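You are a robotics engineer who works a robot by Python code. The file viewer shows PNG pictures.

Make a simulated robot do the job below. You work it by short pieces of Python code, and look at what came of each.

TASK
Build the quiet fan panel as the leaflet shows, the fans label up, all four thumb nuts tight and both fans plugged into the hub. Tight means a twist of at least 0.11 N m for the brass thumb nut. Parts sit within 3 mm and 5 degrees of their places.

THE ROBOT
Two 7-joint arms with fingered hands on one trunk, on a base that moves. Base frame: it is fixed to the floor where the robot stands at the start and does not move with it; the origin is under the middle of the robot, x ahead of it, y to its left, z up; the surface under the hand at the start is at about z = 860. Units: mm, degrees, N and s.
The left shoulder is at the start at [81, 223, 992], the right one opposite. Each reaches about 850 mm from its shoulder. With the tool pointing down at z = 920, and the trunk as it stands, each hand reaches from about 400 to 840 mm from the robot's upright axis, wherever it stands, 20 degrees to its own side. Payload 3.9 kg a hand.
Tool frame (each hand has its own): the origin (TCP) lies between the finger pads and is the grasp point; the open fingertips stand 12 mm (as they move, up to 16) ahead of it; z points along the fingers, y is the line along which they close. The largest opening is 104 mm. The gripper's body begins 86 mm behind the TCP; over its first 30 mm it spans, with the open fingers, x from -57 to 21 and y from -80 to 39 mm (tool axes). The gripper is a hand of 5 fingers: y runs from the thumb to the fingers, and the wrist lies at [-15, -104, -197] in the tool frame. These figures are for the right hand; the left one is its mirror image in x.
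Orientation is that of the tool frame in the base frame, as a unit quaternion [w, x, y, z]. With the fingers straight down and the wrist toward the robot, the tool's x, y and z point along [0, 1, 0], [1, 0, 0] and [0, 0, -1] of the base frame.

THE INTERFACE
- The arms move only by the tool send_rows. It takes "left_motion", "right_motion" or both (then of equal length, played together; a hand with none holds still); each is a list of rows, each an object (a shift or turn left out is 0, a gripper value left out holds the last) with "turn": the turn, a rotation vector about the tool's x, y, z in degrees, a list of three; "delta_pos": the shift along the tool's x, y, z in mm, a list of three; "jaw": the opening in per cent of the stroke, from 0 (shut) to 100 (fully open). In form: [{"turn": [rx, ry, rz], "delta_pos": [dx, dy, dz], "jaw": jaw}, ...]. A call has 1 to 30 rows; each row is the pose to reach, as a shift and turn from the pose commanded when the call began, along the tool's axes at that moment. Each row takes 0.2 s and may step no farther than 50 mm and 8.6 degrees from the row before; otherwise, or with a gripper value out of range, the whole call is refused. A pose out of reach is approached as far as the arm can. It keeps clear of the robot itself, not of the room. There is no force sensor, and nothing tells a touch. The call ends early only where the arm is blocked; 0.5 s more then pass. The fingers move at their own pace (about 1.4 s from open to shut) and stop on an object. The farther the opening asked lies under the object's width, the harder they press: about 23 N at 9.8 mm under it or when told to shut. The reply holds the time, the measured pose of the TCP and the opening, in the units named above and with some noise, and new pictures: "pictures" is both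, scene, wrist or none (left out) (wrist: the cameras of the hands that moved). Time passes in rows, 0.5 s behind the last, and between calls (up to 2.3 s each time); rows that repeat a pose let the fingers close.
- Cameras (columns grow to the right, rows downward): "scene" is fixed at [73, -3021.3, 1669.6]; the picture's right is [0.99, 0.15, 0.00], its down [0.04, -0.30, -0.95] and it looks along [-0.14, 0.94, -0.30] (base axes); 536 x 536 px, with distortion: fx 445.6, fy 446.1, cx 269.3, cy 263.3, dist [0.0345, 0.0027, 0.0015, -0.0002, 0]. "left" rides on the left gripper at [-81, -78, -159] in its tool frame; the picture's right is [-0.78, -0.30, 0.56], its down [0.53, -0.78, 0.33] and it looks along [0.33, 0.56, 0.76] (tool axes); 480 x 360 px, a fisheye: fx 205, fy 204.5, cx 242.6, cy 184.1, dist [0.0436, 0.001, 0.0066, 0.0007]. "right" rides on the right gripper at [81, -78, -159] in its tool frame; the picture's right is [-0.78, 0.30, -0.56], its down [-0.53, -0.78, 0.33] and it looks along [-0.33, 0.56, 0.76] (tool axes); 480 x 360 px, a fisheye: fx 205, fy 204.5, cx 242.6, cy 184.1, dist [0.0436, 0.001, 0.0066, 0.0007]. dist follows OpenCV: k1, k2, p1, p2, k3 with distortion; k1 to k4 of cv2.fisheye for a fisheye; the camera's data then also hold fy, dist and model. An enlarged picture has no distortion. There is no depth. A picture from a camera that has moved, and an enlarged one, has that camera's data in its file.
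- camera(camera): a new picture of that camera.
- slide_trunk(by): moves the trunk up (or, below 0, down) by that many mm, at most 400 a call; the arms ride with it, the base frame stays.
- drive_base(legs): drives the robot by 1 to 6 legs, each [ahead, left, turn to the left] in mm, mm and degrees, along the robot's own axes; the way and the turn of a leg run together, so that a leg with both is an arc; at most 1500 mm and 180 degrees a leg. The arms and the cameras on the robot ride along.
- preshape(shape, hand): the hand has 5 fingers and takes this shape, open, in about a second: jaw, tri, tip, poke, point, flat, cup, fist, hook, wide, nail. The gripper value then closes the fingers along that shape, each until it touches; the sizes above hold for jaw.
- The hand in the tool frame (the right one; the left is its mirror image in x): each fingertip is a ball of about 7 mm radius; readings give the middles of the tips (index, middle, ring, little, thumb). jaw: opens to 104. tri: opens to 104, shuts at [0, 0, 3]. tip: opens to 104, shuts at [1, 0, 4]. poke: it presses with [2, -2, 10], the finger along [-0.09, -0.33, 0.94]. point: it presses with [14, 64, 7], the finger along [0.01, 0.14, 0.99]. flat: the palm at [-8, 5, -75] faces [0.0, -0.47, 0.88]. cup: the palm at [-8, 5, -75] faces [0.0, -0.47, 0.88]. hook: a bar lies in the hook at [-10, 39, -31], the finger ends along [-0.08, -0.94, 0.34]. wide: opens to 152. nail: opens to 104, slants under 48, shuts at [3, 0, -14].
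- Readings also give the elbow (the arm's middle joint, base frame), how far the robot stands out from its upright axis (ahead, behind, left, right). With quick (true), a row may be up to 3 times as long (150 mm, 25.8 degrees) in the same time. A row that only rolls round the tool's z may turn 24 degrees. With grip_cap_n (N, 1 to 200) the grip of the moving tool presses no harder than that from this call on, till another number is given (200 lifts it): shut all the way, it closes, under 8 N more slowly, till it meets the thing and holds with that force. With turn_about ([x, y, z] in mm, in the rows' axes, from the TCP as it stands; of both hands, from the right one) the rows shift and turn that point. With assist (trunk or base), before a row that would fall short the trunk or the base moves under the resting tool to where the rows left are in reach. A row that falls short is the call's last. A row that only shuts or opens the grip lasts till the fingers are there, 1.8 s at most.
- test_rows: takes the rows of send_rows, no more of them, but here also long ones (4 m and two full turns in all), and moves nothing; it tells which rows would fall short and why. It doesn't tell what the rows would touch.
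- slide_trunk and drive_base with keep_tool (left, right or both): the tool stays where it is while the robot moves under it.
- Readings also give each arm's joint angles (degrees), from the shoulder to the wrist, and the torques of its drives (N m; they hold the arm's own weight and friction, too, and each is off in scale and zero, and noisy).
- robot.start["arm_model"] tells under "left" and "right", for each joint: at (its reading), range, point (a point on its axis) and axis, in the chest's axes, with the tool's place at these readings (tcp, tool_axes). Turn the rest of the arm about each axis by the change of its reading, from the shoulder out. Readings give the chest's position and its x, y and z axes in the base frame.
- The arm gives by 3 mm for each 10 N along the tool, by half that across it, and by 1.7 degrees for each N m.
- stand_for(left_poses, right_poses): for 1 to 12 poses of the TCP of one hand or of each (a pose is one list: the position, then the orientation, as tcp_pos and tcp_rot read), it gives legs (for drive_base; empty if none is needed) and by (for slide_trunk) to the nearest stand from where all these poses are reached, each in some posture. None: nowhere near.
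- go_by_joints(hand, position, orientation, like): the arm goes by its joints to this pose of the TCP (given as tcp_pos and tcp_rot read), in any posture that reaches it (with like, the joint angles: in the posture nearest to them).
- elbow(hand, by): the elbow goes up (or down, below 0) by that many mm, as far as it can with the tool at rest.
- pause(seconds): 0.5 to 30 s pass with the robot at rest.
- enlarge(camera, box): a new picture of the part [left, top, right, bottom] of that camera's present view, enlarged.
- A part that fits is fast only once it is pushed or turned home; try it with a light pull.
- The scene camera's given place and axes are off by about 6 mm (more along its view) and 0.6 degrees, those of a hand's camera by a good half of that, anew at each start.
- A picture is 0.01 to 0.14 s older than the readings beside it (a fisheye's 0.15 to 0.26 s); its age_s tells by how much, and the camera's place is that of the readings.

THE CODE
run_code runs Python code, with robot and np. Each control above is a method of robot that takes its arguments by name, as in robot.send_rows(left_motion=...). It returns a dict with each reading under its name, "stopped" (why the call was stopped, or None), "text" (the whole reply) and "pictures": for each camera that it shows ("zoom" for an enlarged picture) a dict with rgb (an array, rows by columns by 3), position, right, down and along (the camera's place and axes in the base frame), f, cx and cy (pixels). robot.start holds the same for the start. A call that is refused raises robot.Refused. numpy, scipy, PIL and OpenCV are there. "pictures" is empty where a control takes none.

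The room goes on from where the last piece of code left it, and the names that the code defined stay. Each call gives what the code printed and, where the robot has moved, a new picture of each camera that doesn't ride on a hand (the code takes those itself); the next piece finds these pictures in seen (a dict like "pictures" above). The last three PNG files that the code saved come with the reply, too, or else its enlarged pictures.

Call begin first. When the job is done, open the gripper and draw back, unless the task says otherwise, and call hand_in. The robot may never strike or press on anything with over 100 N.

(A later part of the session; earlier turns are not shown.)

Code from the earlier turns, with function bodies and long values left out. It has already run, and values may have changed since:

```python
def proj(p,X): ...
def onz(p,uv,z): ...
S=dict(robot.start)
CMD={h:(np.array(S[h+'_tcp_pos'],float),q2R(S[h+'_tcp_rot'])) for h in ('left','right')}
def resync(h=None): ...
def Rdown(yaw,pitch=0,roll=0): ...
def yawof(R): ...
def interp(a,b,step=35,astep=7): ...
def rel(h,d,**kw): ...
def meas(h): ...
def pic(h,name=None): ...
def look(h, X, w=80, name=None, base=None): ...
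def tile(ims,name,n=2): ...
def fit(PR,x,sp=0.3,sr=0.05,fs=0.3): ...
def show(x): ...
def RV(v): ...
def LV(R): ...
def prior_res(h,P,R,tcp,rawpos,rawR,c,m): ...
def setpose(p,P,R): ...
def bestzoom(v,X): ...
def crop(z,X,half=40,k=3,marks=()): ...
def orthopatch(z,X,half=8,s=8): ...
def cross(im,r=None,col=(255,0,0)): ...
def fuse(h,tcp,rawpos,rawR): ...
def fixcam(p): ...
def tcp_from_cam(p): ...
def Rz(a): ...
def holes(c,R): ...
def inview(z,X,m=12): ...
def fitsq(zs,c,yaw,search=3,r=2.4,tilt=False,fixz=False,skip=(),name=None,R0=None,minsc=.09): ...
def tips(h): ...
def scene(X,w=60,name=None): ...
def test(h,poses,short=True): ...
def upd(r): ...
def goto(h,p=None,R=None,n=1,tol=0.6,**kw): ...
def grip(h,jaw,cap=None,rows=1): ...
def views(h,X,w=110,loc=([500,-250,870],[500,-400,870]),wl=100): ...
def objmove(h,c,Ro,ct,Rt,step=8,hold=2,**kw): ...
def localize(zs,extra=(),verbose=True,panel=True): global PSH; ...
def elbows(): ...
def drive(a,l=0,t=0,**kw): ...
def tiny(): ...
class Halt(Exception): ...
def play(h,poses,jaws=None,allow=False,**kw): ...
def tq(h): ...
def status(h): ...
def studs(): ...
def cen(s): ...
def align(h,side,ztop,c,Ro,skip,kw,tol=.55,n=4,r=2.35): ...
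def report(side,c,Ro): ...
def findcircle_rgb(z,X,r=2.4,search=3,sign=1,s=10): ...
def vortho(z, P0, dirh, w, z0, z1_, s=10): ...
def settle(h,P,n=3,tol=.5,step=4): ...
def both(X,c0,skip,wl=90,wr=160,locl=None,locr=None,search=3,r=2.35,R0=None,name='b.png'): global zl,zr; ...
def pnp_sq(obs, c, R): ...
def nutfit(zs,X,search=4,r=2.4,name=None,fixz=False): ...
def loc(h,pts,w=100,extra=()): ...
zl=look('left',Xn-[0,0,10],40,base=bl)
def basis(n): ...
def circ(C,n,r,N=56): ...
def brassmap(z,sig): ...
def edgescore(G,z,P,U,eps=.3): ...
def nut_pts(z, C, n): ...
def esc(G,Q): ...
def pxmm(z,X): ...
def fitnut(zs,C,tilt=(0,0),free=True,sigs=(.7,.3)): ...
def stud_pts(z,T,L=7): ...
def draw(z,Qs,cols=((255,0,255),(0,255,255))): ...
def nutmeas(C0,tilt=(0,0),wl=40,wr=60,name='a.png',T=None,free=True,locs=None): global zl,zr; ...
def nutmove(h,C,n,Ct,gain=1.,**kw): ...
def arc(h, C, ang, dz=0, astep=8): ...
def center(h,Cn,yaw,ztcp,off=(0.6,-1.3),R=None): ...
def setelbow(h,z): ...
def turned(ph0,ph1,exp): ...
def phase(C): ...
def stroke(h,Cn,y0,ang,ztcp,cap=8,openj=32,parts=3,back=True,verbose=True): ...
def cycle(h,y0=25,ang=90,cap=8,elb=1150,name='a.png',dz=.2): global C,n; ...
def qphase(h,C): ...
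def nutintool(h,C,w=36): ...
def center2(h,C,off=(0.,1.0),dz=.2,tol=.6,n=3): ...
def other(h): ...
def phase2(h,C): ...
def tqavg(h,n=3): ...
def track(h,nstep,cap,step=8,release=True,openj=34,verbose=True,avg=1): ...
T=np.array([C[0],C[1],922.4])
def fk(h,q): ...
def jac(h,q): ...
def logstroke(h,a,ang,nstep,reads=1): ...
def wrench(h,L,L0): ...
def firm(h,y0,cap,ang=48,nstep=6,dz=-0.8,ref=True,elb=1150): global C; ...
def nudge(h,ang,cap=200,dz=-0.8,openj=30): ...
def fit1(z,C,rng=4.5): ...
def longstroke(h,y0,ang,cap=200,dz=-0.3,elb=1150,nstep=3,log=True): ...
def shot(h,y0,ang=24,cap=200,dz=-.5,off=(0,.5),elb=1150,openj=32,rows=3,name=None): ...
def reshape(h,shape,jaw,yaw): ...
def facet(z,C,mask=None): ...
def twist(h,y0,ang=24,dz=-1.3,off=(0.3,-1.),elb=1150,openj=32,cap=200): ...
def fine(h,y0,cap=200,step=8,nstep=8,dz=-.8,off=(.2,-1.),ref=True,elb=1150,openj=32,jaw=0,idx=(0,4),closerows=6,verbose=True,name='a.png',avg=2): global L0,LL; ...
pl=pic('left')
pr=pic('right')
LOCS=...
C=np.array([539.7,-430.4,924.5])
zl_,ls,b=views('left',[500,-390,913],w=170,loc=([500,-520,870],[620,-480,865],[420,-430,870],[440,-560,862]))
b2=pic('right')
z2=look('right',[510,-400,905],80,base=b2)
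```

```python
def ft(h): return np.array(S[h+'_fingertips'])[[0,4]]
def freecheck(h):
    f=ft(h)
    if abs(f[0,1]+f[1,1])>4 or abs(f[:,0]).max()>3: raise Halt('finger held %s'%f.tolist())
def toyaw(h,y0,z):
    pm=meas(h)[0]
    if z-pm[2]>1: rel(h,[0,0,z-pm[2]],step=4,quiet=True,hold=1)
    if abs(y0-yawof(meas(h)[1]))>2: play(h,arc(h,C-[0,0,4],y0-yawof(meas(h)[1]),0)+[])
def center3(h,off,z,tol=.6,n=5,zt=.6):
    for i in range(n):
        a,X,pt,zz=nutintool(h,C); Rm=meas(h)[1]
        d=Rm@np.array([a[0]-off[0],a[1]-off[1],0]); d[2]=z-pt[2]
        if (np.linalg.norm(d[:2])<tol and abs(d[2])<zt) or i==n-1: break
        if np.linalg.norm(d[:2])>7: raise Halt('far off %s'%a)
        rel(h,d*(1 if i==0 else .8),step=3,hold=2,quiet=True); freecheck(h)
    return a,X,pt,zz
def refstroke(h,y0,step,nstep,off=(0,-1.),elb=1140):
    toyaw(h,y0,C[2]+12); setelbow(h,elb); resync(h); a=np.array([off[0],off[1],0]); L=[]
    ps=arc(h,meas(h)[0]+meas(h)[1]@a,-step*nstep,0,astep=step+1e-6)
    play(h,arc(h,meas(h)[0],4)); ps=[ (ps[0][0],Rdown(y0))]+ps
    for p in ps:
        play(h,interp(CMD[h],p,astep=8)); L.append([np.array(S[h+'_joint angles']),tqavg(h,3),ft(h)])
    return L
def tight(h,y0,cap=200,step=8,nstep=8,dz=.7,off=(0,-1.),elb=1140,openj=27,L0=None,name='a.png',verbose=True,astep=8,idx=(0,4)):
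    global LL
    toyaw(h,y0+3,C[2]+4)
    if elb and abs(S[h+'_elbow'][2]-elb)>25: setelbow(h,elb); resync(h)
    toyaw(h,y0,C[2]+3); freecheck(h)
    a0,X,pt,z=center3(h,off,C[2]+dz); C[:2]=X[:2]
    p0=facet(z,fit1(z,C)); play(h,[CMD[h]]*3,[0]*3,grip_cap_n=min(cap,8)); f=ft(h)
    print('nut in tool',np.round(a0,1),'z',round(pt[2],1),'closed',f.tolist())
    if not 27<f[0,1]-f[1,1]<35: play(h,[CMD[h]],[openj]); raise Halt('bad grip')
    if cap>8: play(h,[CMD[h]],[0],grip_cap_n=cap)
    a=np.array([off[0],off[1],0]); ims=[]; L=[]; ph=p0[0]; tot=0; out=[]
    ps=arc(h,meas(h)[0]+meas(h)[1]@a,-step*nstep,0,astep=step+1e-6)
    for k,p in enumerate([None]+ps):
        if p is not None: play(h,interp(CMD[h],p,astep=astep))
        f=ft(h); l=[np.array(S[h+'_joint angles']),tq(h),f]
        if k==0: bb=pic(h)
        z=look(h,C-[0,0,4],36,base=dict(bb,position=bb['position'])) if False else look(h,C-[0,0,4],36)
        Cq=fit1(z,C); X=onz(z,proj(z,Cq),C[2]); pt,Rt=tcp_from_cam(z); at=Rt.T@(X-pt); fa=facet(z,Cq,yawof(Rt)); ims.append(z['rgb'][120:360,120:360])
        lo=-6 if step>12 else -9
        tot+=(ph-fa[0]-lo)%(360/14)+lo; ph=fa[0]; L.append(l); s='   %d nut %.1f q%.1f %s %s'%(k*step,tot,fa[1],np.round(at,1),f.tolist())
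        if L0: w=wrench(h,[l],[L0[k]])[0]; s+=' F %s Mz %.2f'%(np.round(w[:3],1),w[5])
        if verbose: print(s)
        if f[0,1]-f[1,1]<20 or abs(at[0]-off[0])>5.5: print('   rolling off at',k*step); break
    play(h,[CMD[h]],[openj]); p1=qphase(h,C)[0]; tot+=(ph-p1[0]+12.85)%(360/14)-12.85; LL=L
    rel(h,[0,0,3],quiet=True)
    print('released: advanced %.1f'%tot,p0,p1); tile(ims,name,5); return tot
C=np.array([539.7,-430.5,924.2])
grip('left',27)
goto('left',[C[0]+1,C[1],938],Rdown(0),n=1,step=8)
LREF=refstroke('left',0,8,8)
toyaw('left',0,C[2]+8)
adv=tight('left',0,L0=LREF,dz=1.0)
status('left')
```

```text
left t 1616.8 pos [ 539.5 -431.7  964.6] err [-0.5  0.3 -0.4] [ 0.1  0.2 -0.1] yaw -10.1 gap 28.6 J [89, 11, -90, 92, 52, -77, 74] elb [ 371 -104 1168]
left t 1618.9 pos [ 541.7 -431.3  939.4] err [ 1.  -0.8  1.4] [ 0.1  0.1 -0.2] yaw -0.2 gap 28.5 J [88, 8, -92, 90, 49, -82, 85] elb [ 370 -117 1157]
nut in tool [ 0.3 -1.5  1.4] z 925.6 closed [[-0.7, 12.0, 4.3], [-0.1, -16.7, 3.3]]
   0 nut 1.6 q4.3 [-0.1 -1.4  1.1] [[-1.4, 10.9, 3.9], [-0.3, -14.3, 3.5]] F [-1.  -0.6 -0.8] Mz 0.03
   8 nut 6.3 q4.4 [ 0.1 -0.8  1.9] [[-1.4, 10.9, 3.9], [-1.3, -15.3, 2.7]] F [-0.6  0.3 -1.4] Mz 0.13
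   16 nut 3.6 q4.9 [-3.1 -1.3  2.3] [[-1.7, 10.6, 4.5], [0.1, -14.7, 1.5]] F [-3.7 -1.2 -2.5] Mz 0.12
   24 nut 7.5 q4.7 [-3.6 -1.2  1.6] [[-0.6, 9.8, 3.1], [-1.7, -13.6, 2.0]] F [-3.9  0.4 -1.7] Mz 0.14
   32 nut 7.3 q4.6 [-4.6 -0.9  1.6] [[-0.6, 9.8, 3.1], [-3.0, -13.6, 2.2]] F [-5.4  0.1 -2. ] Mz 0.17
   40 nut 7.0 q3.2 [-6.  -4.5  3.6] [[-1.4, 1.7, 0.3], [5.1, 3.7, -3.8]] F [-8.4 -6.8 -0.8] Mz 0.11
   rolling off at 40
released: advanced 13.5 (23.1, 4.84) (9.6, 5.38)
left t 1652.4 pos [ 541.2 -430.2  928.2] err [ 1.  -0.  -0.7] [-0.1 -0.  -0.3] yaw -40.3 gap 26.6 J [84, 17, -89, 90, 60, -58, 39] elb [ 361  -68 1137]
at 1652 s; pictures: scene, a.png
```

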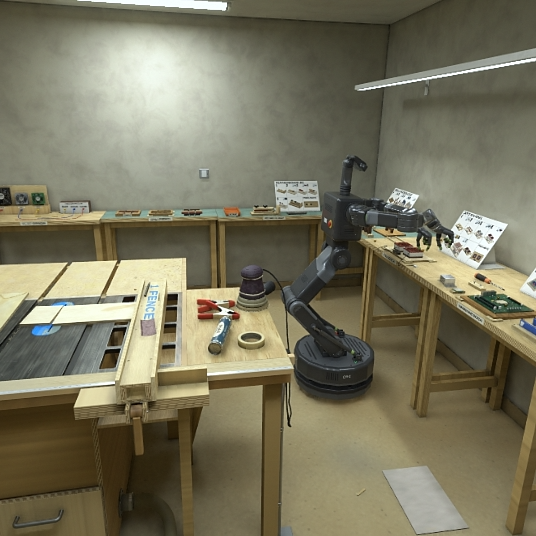

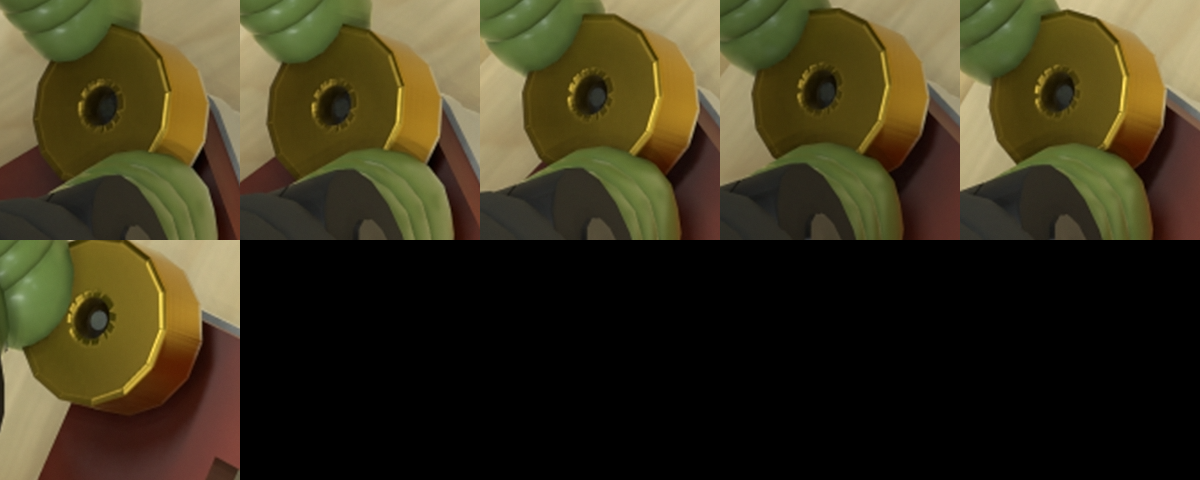

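```python
def short(h,y0,ang=24,cap=200,dz=.7,off=(0,-1.),piv=None,elb=1140,openj=27,L0=None,astep=8,avg=3,push=(0,0,0)):
    toyaw(h,y0+3,C[2]+4)
    if elb and abs(S[h+'_elbow'][2]-elb)>25: setelbow(h,elb); resync(h)
    toyaw(h,y0,C[2]+3); freecheck(h)
    a0,X,pt,z=center3(h,off,C[2]+dz,tol=.8,zt=.7); C[:2]=X[:2]
    p0=facet(z,fit1(z,C)); play(h,[CMD[h]]*2,[0]*2,grip_cap_n=min(cap,8)); f0=ft(h)
    if not 26<f0[0,1]-f0[1,1]<35: play(h,[CMD[h]],[openj]); raise Halt('bad grip %s'%f0)
    a=np.array([a0[0],a0[1],0]) if piv is None else np.array([piv[0],piv[1],0])
    ps=arc(h,meas(h)[0]+meas(h)[1]@a,-ang,0,astep=astep+1e-6); N=len(ps)
    ps=[(p+R@np.array(push,float)*(i+1)/N,R) for i,(p,R) in enumerate(ps)]
    play(h,[CMD[h]]+ps,[0]*(N+1),grip_cap_n=cap); f=ft(h); l=[np.array(S[h+'_joint angles']),tqavg(h,avg),f]; f2=ft(h)
    at,_,_,zg=nutintool(h,C)
    play(h,[CMD[h]],[openj]); p1=qphase(h,C)[0]; adv=(p0[0]-p1[0]+5)%(360/14)-5
    s='start %s adv %.1f (%s %s) end %s f %s'%(np.round(a0,1),adv,p0,p1,np.round(at,1),f2[:,:2].tolist())
    if L0 is not None: w=wrench(h,[l],[L0])[0]; s+=' F %s Mz %.2f'%(np.round(w[:3],1),w[5])
    print(s); rel(h,[0,0,3],quiet=True); return adv
for i in range(4):
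    short('left',0,24,dz=.5,off=(.5,-1),L0=LREF[3])
```

```text
start [ 1.2 -1.3  1.4] adv 1.8 ((9.8, 4.7) (8.0, 6.07)) end [-0.  -0.6  0.7] f [[-0.8, 12.5], [-4.1, -13.6]] F [-4.  -1.  -2.4] Mz 0.12
start [ 1.1 -0.6  1. ] adv 2.0 ((8.4, 4.63) (6.4, 5.83)) end [ 0.  -0.5  0.6] f [[-0.6, 11.0], [-3.7, -13.9]] F [-4.3 -1.4  0.3] Mz 0.11
start [ 0.4 -1.5  1.2] adv 1.2 ((6.7, 4.53) (5.5, 5.99)) end [-0.7 -0.6 -0.4] f [[-1.1, 11.2], [-4.2, -13.9]] F [-1.4  1.4  2.4] Mz 0.12
start [ 0.3 -0.8  0.6] adv 1.2 ((5.7, 4.76) (4.5, 5.83)) end [-1.7 -0.5  0.1] f [[0.2, 11.2], [-4.2, -14.4]] F [-1.8 -1.2  2.3] Mz 0.10
at 1698 s; pictures: scene, 2709_zoom.png, 2715_zoom.png, 2718_zoom.png
```

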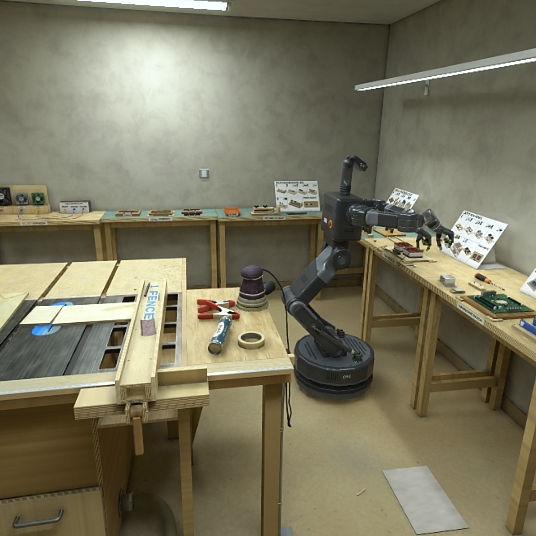

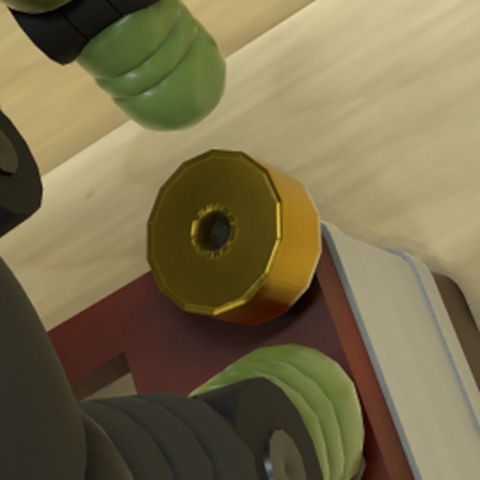

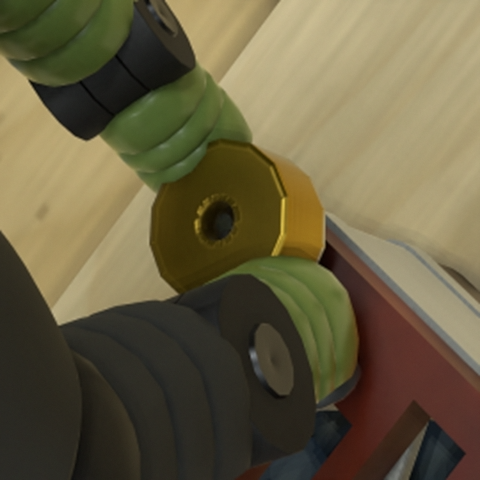

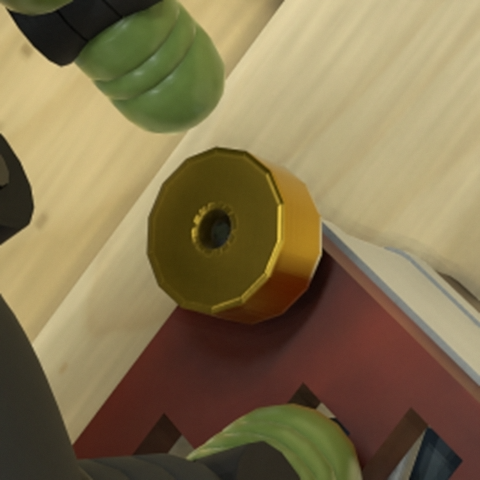

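```python
for ang in (40,48,56,64):
    short('left',0,ang,dz=.3,off=(.8,-1),L0=LREF[ang//8])
tiny()
```

```text
start [ 0.5 -1.3  0.2] adv 15.0 ((4.8, 4.82) (15.5, 5.34)) end [-1.  -0.7 -0.3] f [[-1.1, 10.4], [-3.3, -13.6]] F [-4.2 -2.4  0. ] Mz 0.19
start [ 1.1 -1.3  0.4] adv 1.2 ((15.9, 4.56) (14.7, 5.51)) end [ 5.7 -9.   0.1] f [[-1.8, 3.2], [-7.2, 2.4]] F [  9.5 -10.7  -1. ] Mz 0.01
start [ 1.7 -1.6  0.5] adv 1.5 ((14.9, 4.54) (13.4, 5.5)) end [  1.9 -10.4  -1.3] f [[-2.0, 4.6], [-9.6, 2.8]] F [  8.  -12.9  -1. ] Mz 0.01
start [ 0.6 -1.3 -0.2] adv 2.8 ((13.9, 4.75) (11.1, 5.86)) end [ 1.4 -9.1  1.1] f [[-0.6, 6.1], [-7.4, 4.7]] F [ 6.7 -8.5 -0.6] Mz 0.03
at 1747 s; pictures: scene, t.png
```

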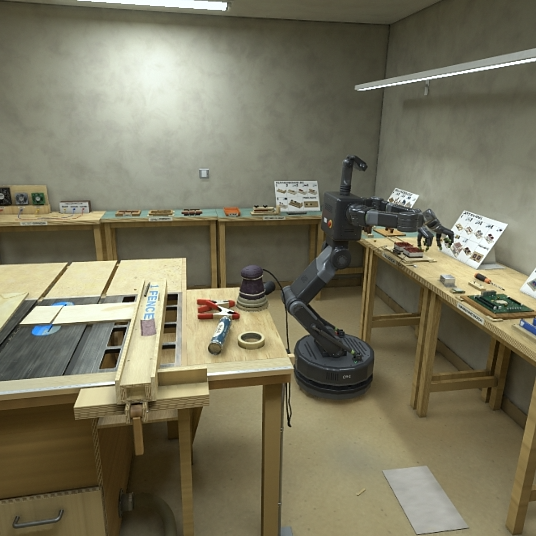

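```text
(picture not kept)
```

```python
def refat(L,yend,y00=0,step=8):
    k=(y00-yend)/step; k=min(max(k,0),len(L)-1.001); i=int(k); t=k-i
    return [L[i][0]*(1-t)+L[i+1][0]*t,L[i][1]*(1-t)+L[i+1][1]*t,0]
def besty0(ph,relph=4.8,yc=0): return yc+(ph-relph-yc+12.85)%(360/14)-12.85
for i in range(4):
    ph=qphase('left',C)[0][0]; y0=besty0(ph,4.8,-3); print('y0',round(y0,1))
    short('left',y0,40,dz=.3,off=(0.2,-1),L0=refat(LREF,y0-40))
tiny()
```

```text
y0 6.8
start [-0.6 -1.1  0.3] adv -2.7 ((11.5, 4.51) (14.2, 5.34)) end [-7.3 -2.3  2. ] f [[-1.6, 6.9], [4.1, 2.9]] F [-8.3 -6.1  0.8] Mz 0.02
y0 9.4
start [ 0.4 -0.4  1. ] adv -1.7 ((14.4, 4.52) (16.1, 5.67)) end [13.1  1.8 -0.4] f [[-2.1, 3.1], [-2.3, -4.0]] F [ 6.9 -0.9 -0.9] Mz 0.02
y0 -14.4
start [ 0.  -0.8  0.2] adv 14.3 ((16.2, 5.44) (1.9, 5.62)) end [-1.9  0.1  0.6] f [[-1.0, 12.5], [-2.5, -14.2]] F [-1.2 -1.3  0.8] Mz 0.13
y0 -2.6
start [ 0.7 -0.9  0.8] adv 10.3 ((2.1, 5.07) (17.5, 5.72)) end [12.   4.4  0.6] f [[-1.4, 8.4], [-1.6, -9.8]] F [ 5.3 -3.5 -1.9] Mz 0.09
at 1793 s; pictures: scene, t.png
```

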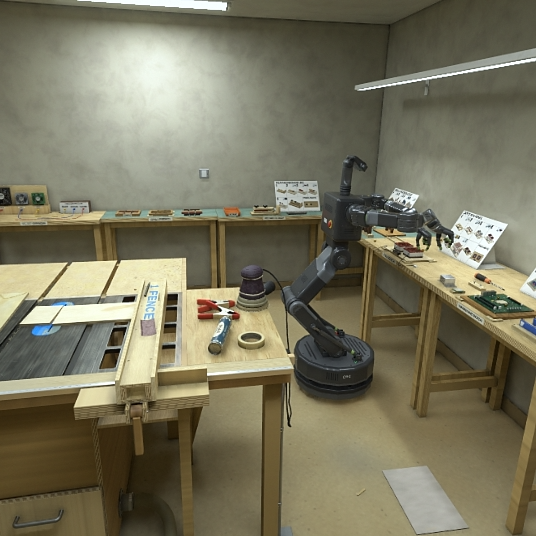

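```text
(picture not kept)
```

```python
resync(); rel('left',[0,0,955-meas('left')[0][2]],step=10,quiet=True)
goto('left',[C[0],C[1],965],Rdown(-10),n=0)
goto('left',[C[0],C[1],990],Rdown(-10),n=0)
upd(robot.preshape(shape='jaw',hand='left')); resync('left'); grip('left',27); print(S['left_fingertips'])
goto('left',[C[0]+1,C[1]+3,934],Rdown(-10),n=1,step=10)
C1,n=nutmeas(C.copy(),T=T,wl=40,wr=36,free=False,locs=LOCS)
print(nutintool('left',C)[0])
```

```text
left t 1795.4 pos [ 539.7 -431.8  965.8] err [ 0.6 -1.8  0.8] [-0.   0.3 -0.1] yaw -10.1 gap 26.7 J [94, 11, -96, 92, 56, -73, 77] elb [ 369 -105 1192]
left t 1796.3 pos [ 538.5 -431.4  992. ] err [-0.6 -1.4  2. ] [-0.1 -0.2 -0.1] yaw -10.1 gap 26.7 J [96, 11, -94, 93, 58, -75, 76] elb [ 366 -101 1206]
left t 1799.4 pos [ 538.4 -431.5  991.9] err [0.  0.1 0.1] [-0.1 -0.1 -0. ] yaw -10.1 gap 28.6 J [96, 11, -94, 93, 58, -75, 76] elb [ 366 -101 1206]
[[-6.3, 21.3, 3.8], [11.0, 21.3, 2.8], [27.0, 21.9, -0.6], [42.8, 23.6, -12.0], [-0.3, -21.7, 3.0]]
left t 1801.9 pos [ 540.5 -426.6  932.7] err [ 0.4  0.4 -1.3] [ 0.2 -0.  -0.1] yaw -10.1 gap 29.9 J [90, 11, -98, 92, 52, -71, 79] elb [ 370  -99 1176]
inl 25 19 nut top [ 541.33 -430.28  923.82] tilt [-0.  -0.1] bottom-tip [  1.99   1.98 -10.58]
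[-3.0766978   0.26538003  8.78495456]
at 1802 s; pictures: scene, a.png
```

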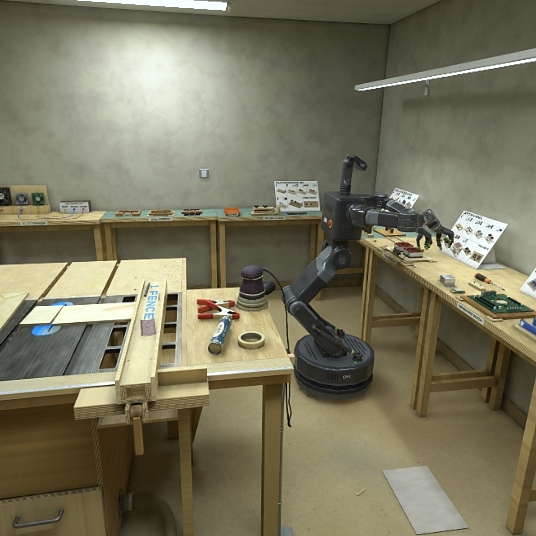

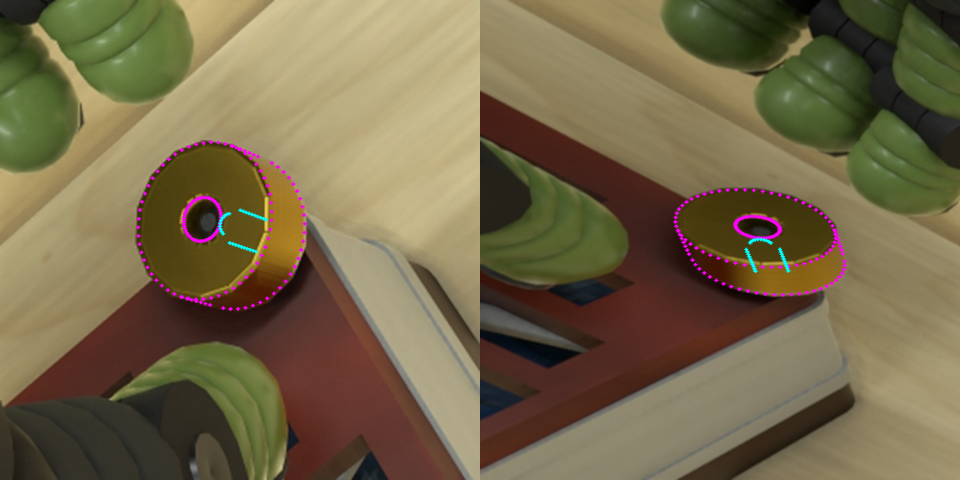

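```python
def freecheck(h):
    f=ft(h); x0=0 if S[h+'_shape']=='tip' else (6.3 if h=='right' else -6.3)
    if abs(f[0,1]+f[1,1])>4 or abs(f[0,0]-x0)>3 or abs(f[1,0])>3: raise Halt('finger held %s'%f.tolist())
print(S['left_shape'])
C=np.array([541.3,-430.3,924.0])
adv=tight('left',0,L0=LREF,dz=.6,off=(-3,-.5),nstep=6)
print(S['left_fingertips'])
```

```text
jaw
nut in tool [-2.8 -0.4  0.5] z 924.5 closed [[-5.6, 15.1, 4.2], [0.7, -12.0, 3.3]]
   0 nut -0.6 q2.3 [-2.8  2.4  0.5] [[-7.9, 13.8, 4.0], [2.4, -10.3, 3.3]] F [-1.2  4.7  2.2] Mz -0.04
   8 nut 4.5 q2.8 [-3.3  3.1  1.2] [[-9.0, 13.0, 5.2], [0.1, -9.1, 3.4]] F [-2.7  5.6  3.2] Mz 0.10
   16 nut 6.9 q3.8 [-4.2  2.4 -0.3] [[-10.6, 14.2, 4.7], [-2.3, -10.0, 2.7]] F [-2.5  6.2  2.3] Mz 0.14
   24 nut 10.3 q4.3 [-4.   3.4  1.3] [[-1.5, 14.8, 3.4], [-2.1, -11.0, 2.7]] F [-1.6  6.9  1.7] Mz -0.06
   32 nut 15.9 q4.9 [-8.4  2.9  0.4] [[-4.4, 14.7, 4.0], [-4.4, -9.9, 3.2]] F [-4.7  4.7  2.1] Mz 0.17
   40 nut 11.0 q3.2 [-12.9  -1.9  -1. ] [[-6.1, 7.6, 2.4], [-0.9, 6.7, -3.0]] F [-8.5 -5.3 -1. ] Mz 0.04
   rolling off at 40
released: advanced 8.9 (17.6, 5.45) (8.7, 5.8)
[[-5.7, 21.3, 4.5], [10.6, 21.5, 3.6], [27.5, 22.3, 1.1], [43.2, 24.6, -11.7], [0.0, -19.4, 2.6]]
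at 1816 s; pictures: scene, a.png
```

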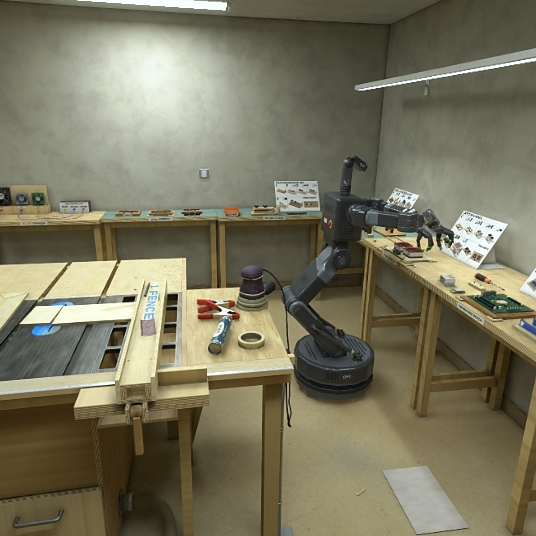

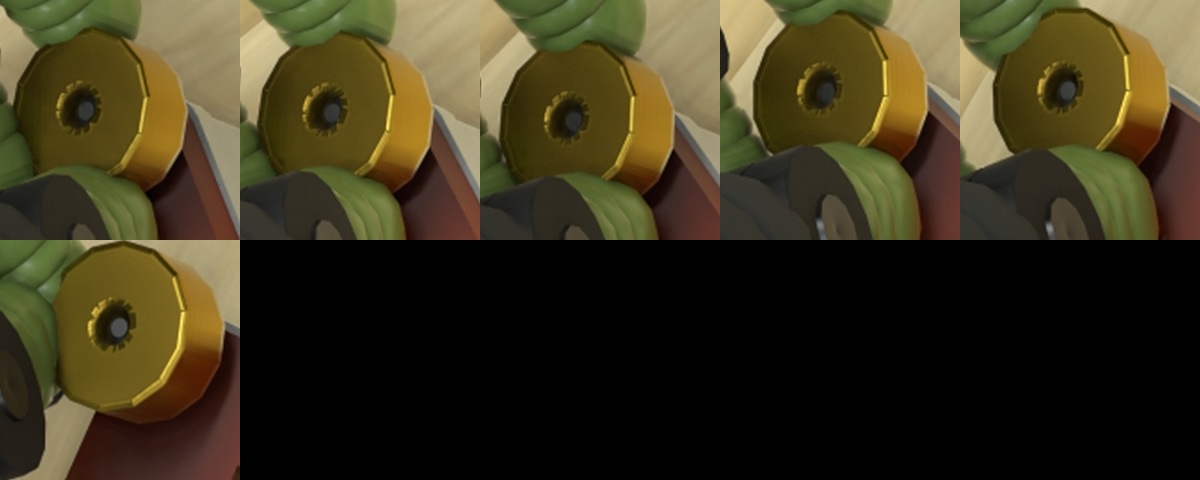

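```python
resync(); rel('left',[0,0,965-meas('left')[0][2]],step=10,quiet=True)
goto('left',[C[0],C[1]+20,990],Rdown(-10),n=0)
upd(robot.preshape(shape='tip',hand='left')); resync('left'); grip('left',27)
goto('right',[560,-640,930.],Rdown(10,-15),n=0,step=20)
b=pic('right'); z1=look('right',[498,-437,895],90,base=b); z2=look('right',[540,-434,900],40,base=b); z3=look('right',[457,-434,895],44,base=b)
ls=[look('right',P,100,base=b) for P in LOCS[1] if 10<proj(b,P)[0]<470]
localize(ls,[z1,z2,z3,b])
yy=-436.0
im=[vortho(z2,[535,yy],[1,0],40,865,930,10),vortho(z3,[462,yy],[1,0],40,865,930,10)]
tile(im,'a.png'); tile([z1,z2,z3],'b.png',3)
```

```text
left t 1818.4 pos [ 540.8 -411.8  989.6] err [ 0.5 -1.4 -0.4] [ 0.2  0.1 -0. ] yaw -10.0 gap 28.0 J [91, 15, -87, 95, 54, -79, 72] elb [ 365  -83 1180]
left t 1821.4 pos [ 540.8 -411.8  989.6] err [ 0.   0.  -0.1] [0. 0. 0.] yaw -10.1 gap 26.8 J [91, 15, -87, 95, 54, -79, 72] elb [ 365  -85 1179]
right t 1823.2 pos [ 560.6 -640.   931.6] err [0.6 0.  1.6] [-0.4 -0.2 -0.2] yaw 9.9 gap 32.5 J [93, 64, -108, 112, -145, 41, -112] elb [ 206 -883 1182]
loc right inl table 23 panel 0 of 26 shift [-0.1  0.2  0.5] tcp-reading [-0.1  0.5  0.4] panel shift [-0.42  0.4  -0.08]
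at 1823 s; pictures: scene, a.png, b.png
```

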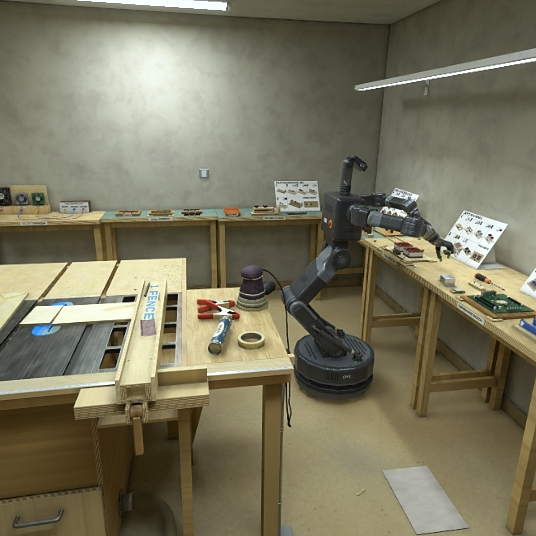

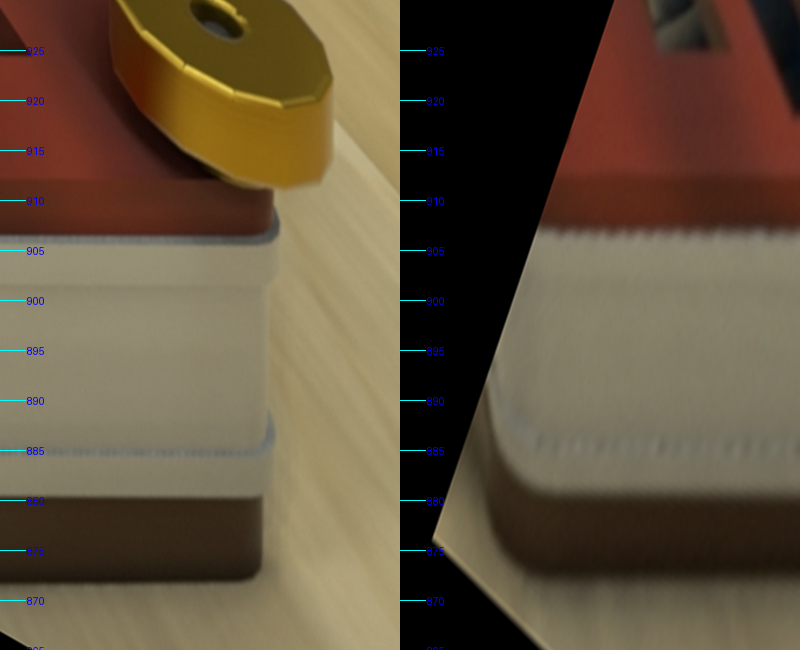

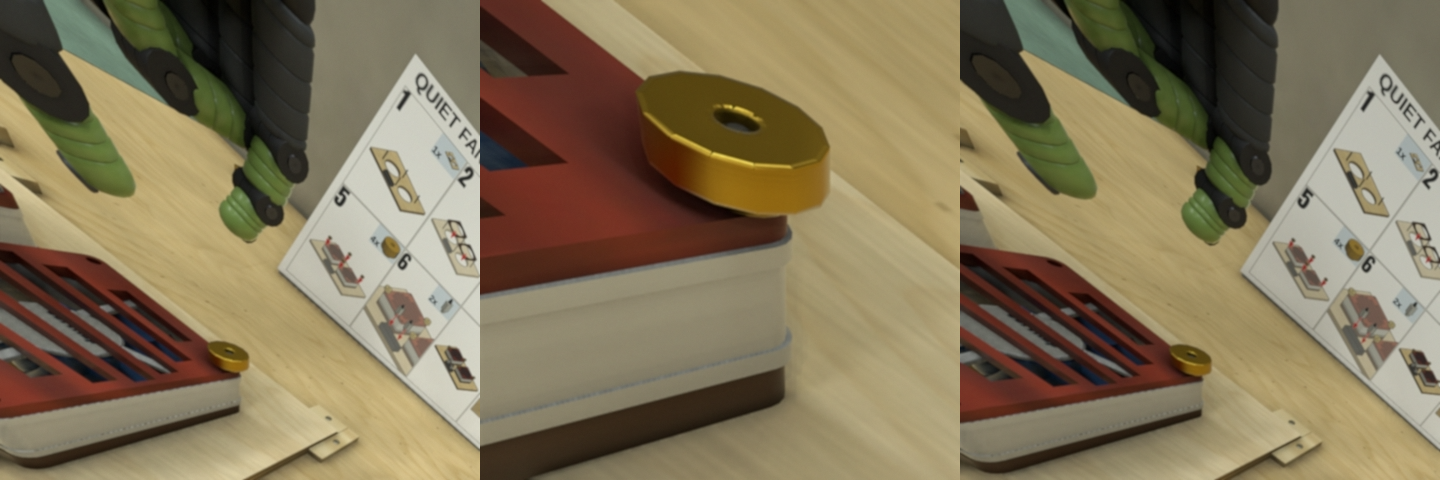

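```python
resync()
goto('right',[560,-660,1000.],Rdown(0,-10),n=0,step=25)
goto('left',[470,-300,990],Rdown(-10),n=0)
goto('left',[385,-240,955],Rdown(-10,-10),n=0)
b=pic('left'); zA=look('left',[455,-350,897],50,base=b); zB=look('left',[453,-430,895],50,base=b); zC=look('left',[453,-298,895],50,base=b); zH=look('left',[426,-328,890],80,base=b)
ls=[look('left',P,100,base=b) for P in ([420,-430,870],[500,-520,870],[440,-560,862],[400,-500,862]) if 10<proj(b,P)[0]<470 and 5<proj(b,P)[1]<355]
localize(ls+[zH],[zA,zB,zC,b])
im=[vortho(zC,[452,-298],[0,-1],40,865,930,10),vortho(zA,[452.8,-352],[0,-1],40,865,930,10),vortho(zB,[452.8,-426],[0,-1],40,865,930,10)]
tile(im,'a.png',3); tile([b,zA,zH],'b.png',3)
```

```text
right t 1824.7 pos [ 560.3 -659.4  998.2] err [ 0.3  0.6 -1.8] [0.2 0.4 0.4] yaw 0.4 gap 32.5 J [103, 64, -105, 112, -128, 55, -117] elb [ 207 -882 1213]
left t 1826.2 pos [ 472.3 -299.4  990.4] err [2.3 0.6 0.4] [ 0.1  0.1 -0.1] yaw -10.1 gap 26.4 J [89, 37, -87, 121, 53, -82, 75] elb [ 317   32 1176]
MSG: left hand out of reach, approached as far as the arm can: row 4 (row 4: joint 4 at its end (1 is at the shoulder); short by 17.0 mm and 2.0 degrees)
STOPPED short
left t 1827.7 pos [ 396.1 -251.8  961.4] err [0. 0. 0.] [0. 0. 0.] yaw -9.9 gap 26.4 J [82, 50, -92, 143, 33, -84, 86] elb [ 266   91 1148]
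Traceback (most recent call last):
  File "code154", line 4, in <module>
    goto('left',[385,-240,955],Rdown(-10,-10),n=0)
    ~~~~^^^^^^^^^^^^^^^^^^^^^^^^^^^^^^^^^^^^^^^^^^
  File "code25", line 6, in goto
    r=move(h,p,R,quiet=True,**kw)
  File "code5", line 49, in move
    r=play(h,ps,[jaw]*len(ps),**kw)
  File "code39", line 6, in play
    if r['stopped'] and not allow: status(h); raise Halt(r['stopped'])
                                              ^^^^^^^^^^^^^^^^^^^^^^^^
Halt: short
at 1828 s; pictures: scene
```

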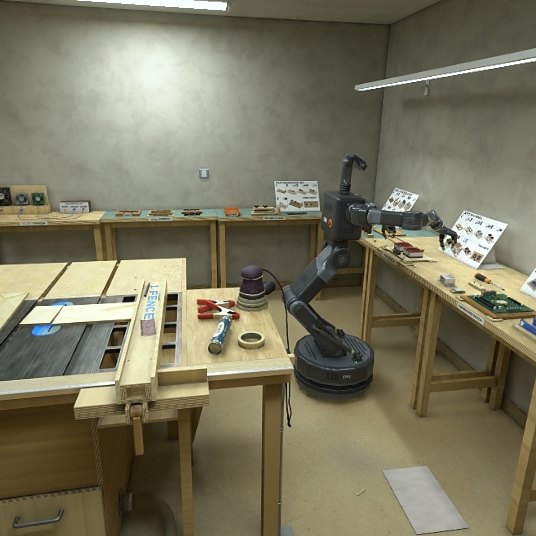

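```python
resync()
b=pic('left'); zA=look('left',[455,-350,897],50,base=b); zB=look('left',[453,-430,895],50,base=b); zC=look('left',[453,-298,895],50,base=b); zH=look('left',[426,-328,890],80,base=b)
ls=[look('left',P,100,base=b) for P in ([420,-430,870],[500,-520,870],[440,-560,862],[400,-500,862]) if 10<proj(b,P)[0]<470 and 5<proj(b,P)[1]<355]
localize(ls+[zH],[zA,zB,zC,b])
im=[vortho(zC,[452,-298],[0,-1],40,865,930,10),vortho(zA,[452.8,-352],[0,-1],40,865,930,10),vortho(zB,[452.8,-426],[0,-1],40,865,930,10)]
tile(im,'a.png',3); tile([b,zA,zH],'b.png',3); print(b['position'])
```

```text
loc left inl table 55 panel 20 of 152 shift [-0.7  0.3 -0. ] tcp-reading [-0.5 -0.1 -0.3] panel shift [-0.61 -0.8  -0.03]
[ 282.16313893 -317.42233742 1109.71996106]
at 1828 s; pictures: a.png, b.png
```

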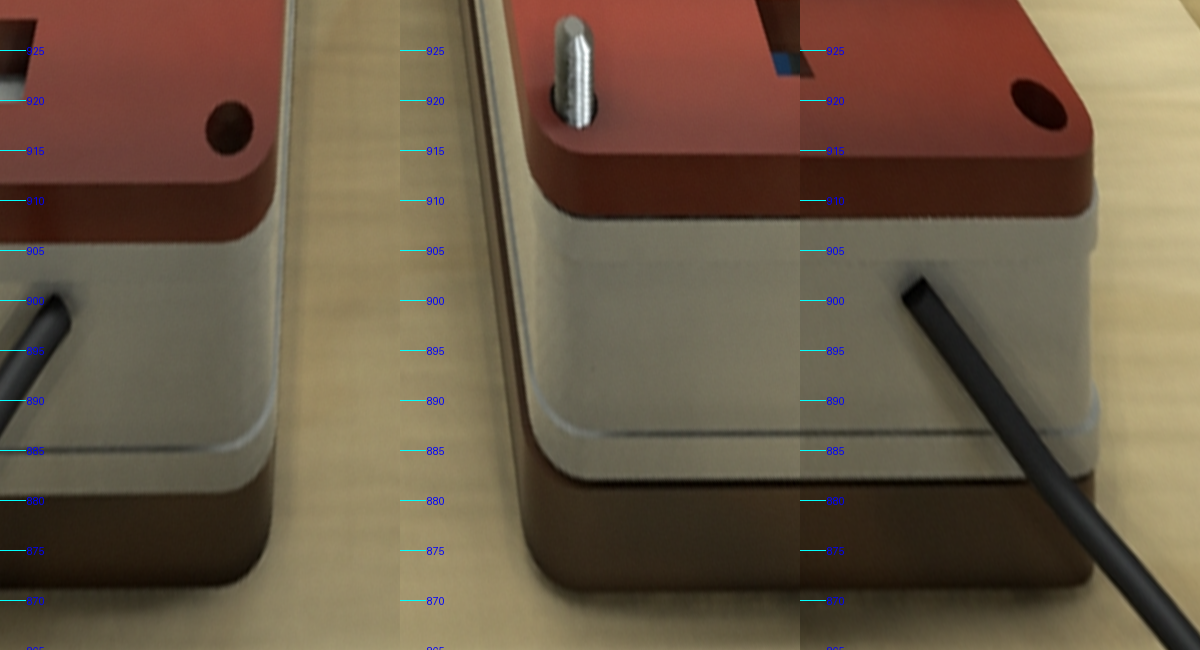

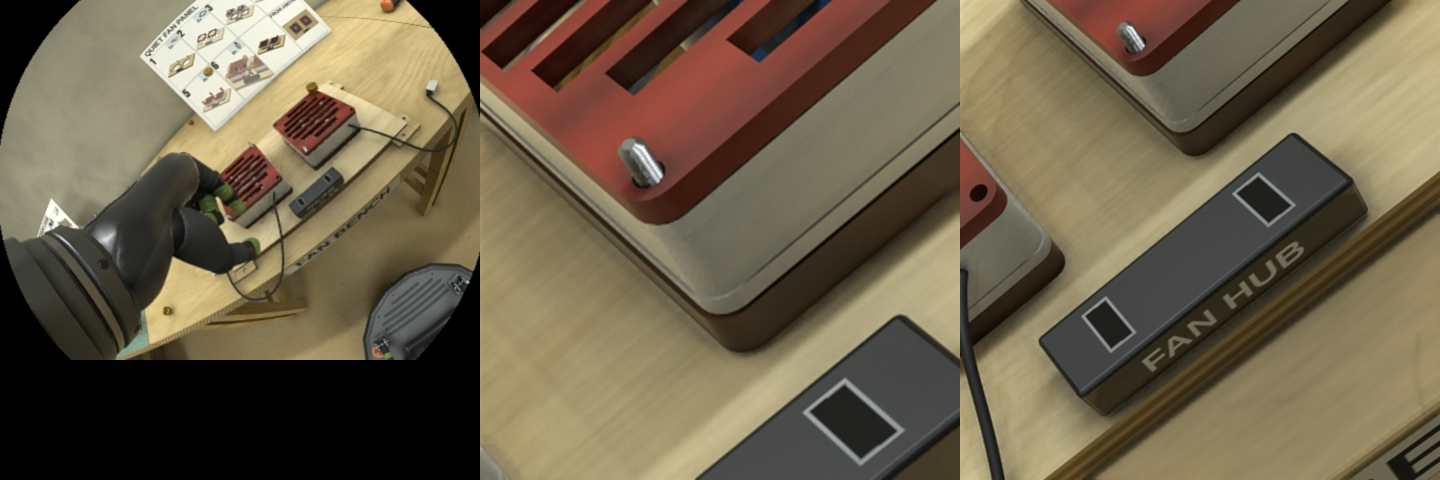

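```python
resync()
goto('left',[440,-230,1000],Rdown(-10),n=0)
drive(-25,70,0)
r=test('left',[(np.array([414,7,1000.]),Rdown(0)),(np.array([414,7,873.]),Rdown(0))])
r=test('left',[(np.array([414,7,1000.]),Rdown(20)),(np.array([414,7,873.]),Rdown(20))])
status('left');status('right')
```

```text
left t 1829.0 pos [ 438.5 -228.3  997. ] err [-1.5  1.7 -3. ] [0.  0.2 0.3] yaw -9.7 gap 26.4 J [91, 52, -87, 131, 56, -79, 72] elb [ 262  100 1187]
elbows [ 233.  170. 1186.] [ 177. -813. 1211.] base [   0.8 -302.3] 0.3 chest [ -18. -306. 1186.] [-301.0, 90.0]
every row is in reach
every row is in reach
left t 1831.2 pos [ 413.3 -159.5  995.9] err [0. 0. 0.] [0. 0. 0.] yaw -9.7 gap 26.4 J [91, 52, -87, 131, 56, -79, 72] elb [ 233  170 1186]
right t 1831.2 pos [ 534.2 -590.9  999. ] err [0. 0. 0.] [0. 0. 0.] yaw 0.5 gap 32.5 J [103, 64, -105, 112, -128, 54, -117] elb [ 177 -813 1211]
at 1831 s; pictures: scene
```

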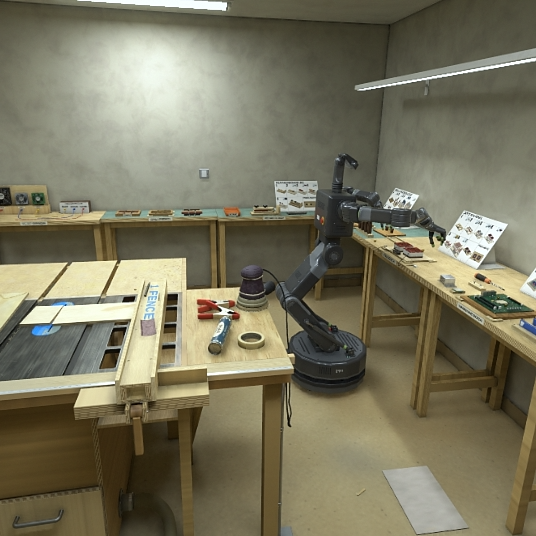

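```python
resync()
goto('left',[414,7,990],Rdown(15),n=0,jaw=36)
goto('left',[414,7,905],Rdown(15),n=1,step=15)
b=pic('left'); N1=np.array([414,6.8,872.4]); z=look('left',N1-[0,0,5],40,base=b)
ls=[look('left',P,100,base=b) for P in ([420,-100,861],[480,-60,861],[440,-180,865],[520,-20,861]) if 10<proj(b,P)[0]<470 and 5<proj(b,P)[1]<355]
localize(ls,[z,b],panel=False)
Cq=fit1(z,N1); X=onz(z,proj(z,Cq),872.4); print(X,tcp_from_cam(z)[0])
tile([b,draw(z,[nut_pts(z,X,np.array([0,0,1.]))])],'a.png')
```

```text
left t 1833.1 pos [414.7   8.3 989.3] err [ 0.7  1.3 -0.7] [ 0.   0.2 -0.2] yaw 14.8 gap 35.2 J [87, 76, -84, 130, 55, -78, 72] elb [ 118  231 1181]
left t 1836.0 pos [413.5   7.1 905.5] err [-0.5  0.1  0.5] [0.1 0.2 0.1] yaw 15.1 gap 35.2 J [77, 73, -92, 128, 40, -70, 80] elb [ 125  231 1160]
loc left inl table 16 panel 0 of 25 shift [-0.2 -0.2 -0.2] tcp-reading [-0.2 -0.  -0.3] panel shift [-0.42  0.4  -0.08]
[413.91309092   8.1966344  872.4       ] [413.33804204   7.0887853  905.182132  ]
at 1836 s; pictures: scene, a.png
```

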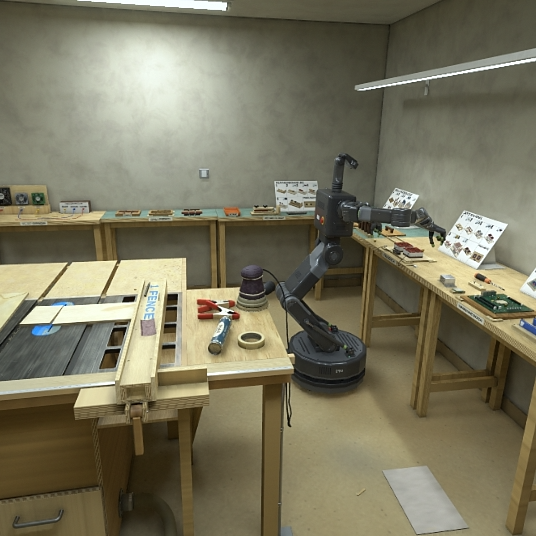

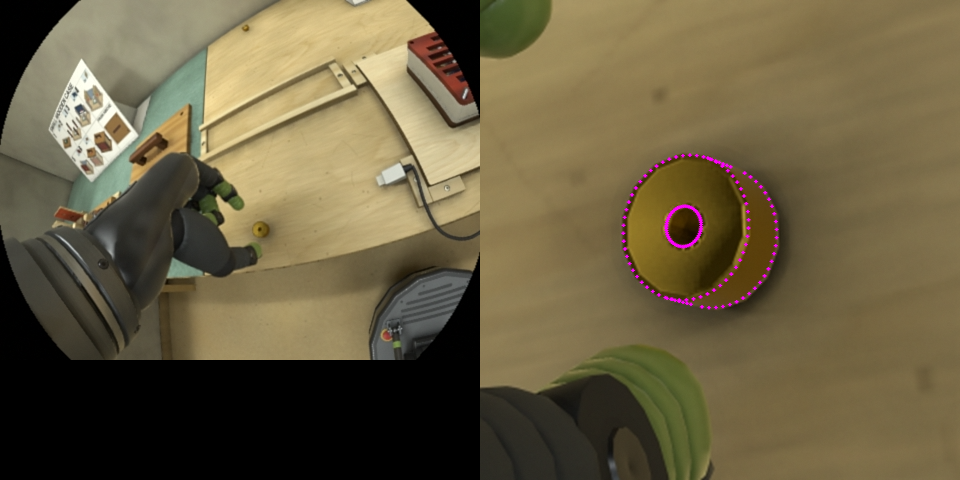

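```python
def picknut(h,X,ztcp=873.0,off=(0,-1.2)):
    global C
    C=np.array(X,float); R=meas(h)[1]
    goto(h,C-R@[off[0],off[1],0]+[0,0,9],CMD[h][1],n=0,step=8,quiet=True)
    a,X,pt,z=center3(h,off,ztcp+3,tol=1.2,zt=1.5,n=3)
    a,X,pt,z=center3(h,off,ztcp,tol=.6,zt=.6,n=4); print('before',np.round(a,1),np.round(X,1),np.round(pt,1))
    play(h,[CMD[h]]*4,[0]*4,grip_cap_n=8); print(ft(h).tolist(),S[h+'_finger_gap'])
    rel(h,[0,0,24],step=6,quiet=True,hold=1); print(ft(h).tolist(),S[h+'_finger_gap'])
    p,R=meas(h); z2=look(h,p+R@[0,-1,4],44); tile([z,z2],'a.png')
picknut('left',X)
```

```text
before [-0.1 -0.9  0.9] [413.7   7.9 872.4] [414.5   8.1 873.3]
[[-0.7, 13.1, 4.7], [0.1, -14.5, 2.7]] 13.6
[[-0.7, 13.1, 4.7], [0.1, -14.5, 2.7]] 13.6
at 1843 s; pictures: scene, a.png
```

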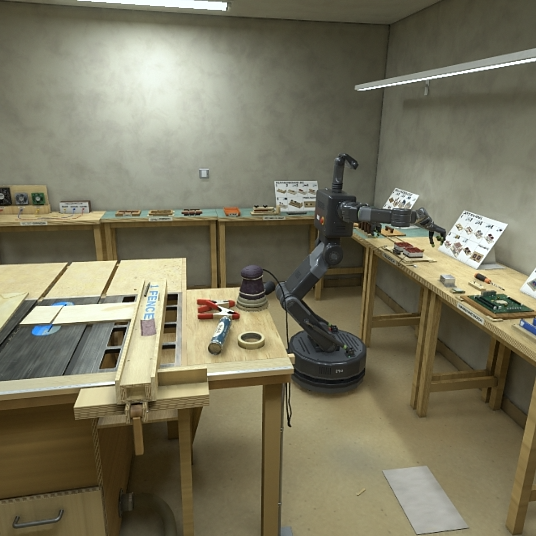

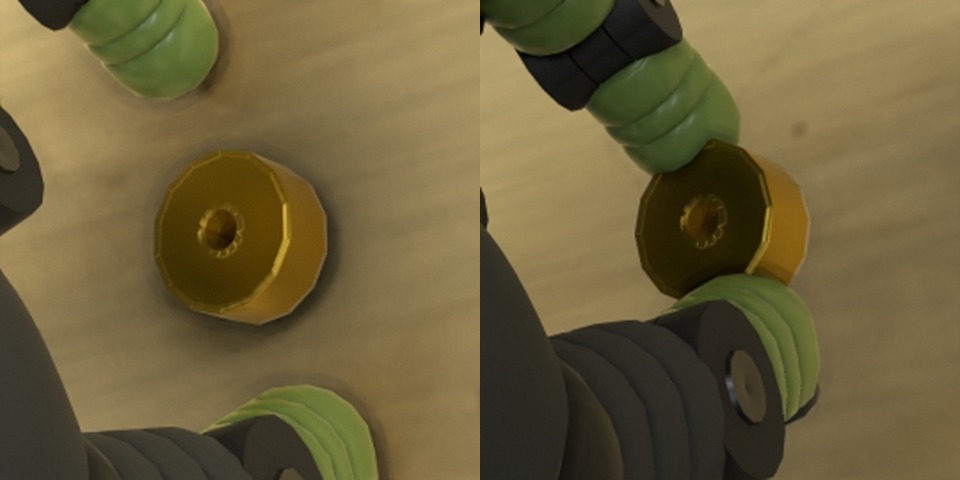

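```python
resync()
rel('left',[0,0,80],step=20,quiet=True)
r=test('right',[(np.array([485,-570,990.]),Rdown(5,-15)),(np.array([485,-570,940.]),Rdown(5,-15))])
goto('right',[485,-570,990.],Rdown(5,-15),n=0,step=25,quiet=True); goto('right',[485,-570,940.],Rdown(5,-15),n=0,step=25)
goto('left',[457,-350,985],Rdown(-10),n=0,step=25)
goto('left',[458,-350,948],Rdown(-10),n=0,step=10)
T=studs()['RA'].copy(); print(T)
LOCS=([[500,-520,870],[420,-430,870],[440,-560,862],[400,-500,862],[600,-440,865]],[[500,-520,870],[620,-480,865],[420,-430,870],[440,-500,862],[590,-560,862]])
p,R=meas('left'); C,n=nutmeas(p+R@[0,-1,1],T=T,wl=44,wr=36,locs=LOCS)
tile([pic('left'),pic('right')],'b.png')
```

```text
every row is in reach
right t 1847.0 pos [ 486.8 -569.7  939. ] err [ 1.8  0.3 -1. ] [ 0.  -0.  -0.1] yaw 4.9 gap 32.5 J [91, 69, -107, 123, -151, 50, -104] elb [ 155 -829 1179]
left t 1851.6 pos [ 459.6 -350.2  990.1] err [ 2.6 -0.2  5.1] [-0.2  0.1  0.2] yaw -9.8 gap 13.1 J [89, 15, -87, 106, 52, -85, 81] elb [ 342  -13 1179]
left t 1853.1 pos [ 458. -351.  944.] err [ 0. -1. -4.] [0.5 0.1 0.3] yaw -9.7 gap 14.4 J [86, 14, -92, 105, 47, -83, 83] elb [ 340  -17 1157]
[ 456.64551229 -349.24289283  922.4       ]
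inl 92 51 nut top [ 458.37 -352.54  945.09] tilt [2.6 0.2] bottom-tip [ 1.18 -3.34 10.7 ]
at 1853 s; pictures: scene, a.png, b.png
```

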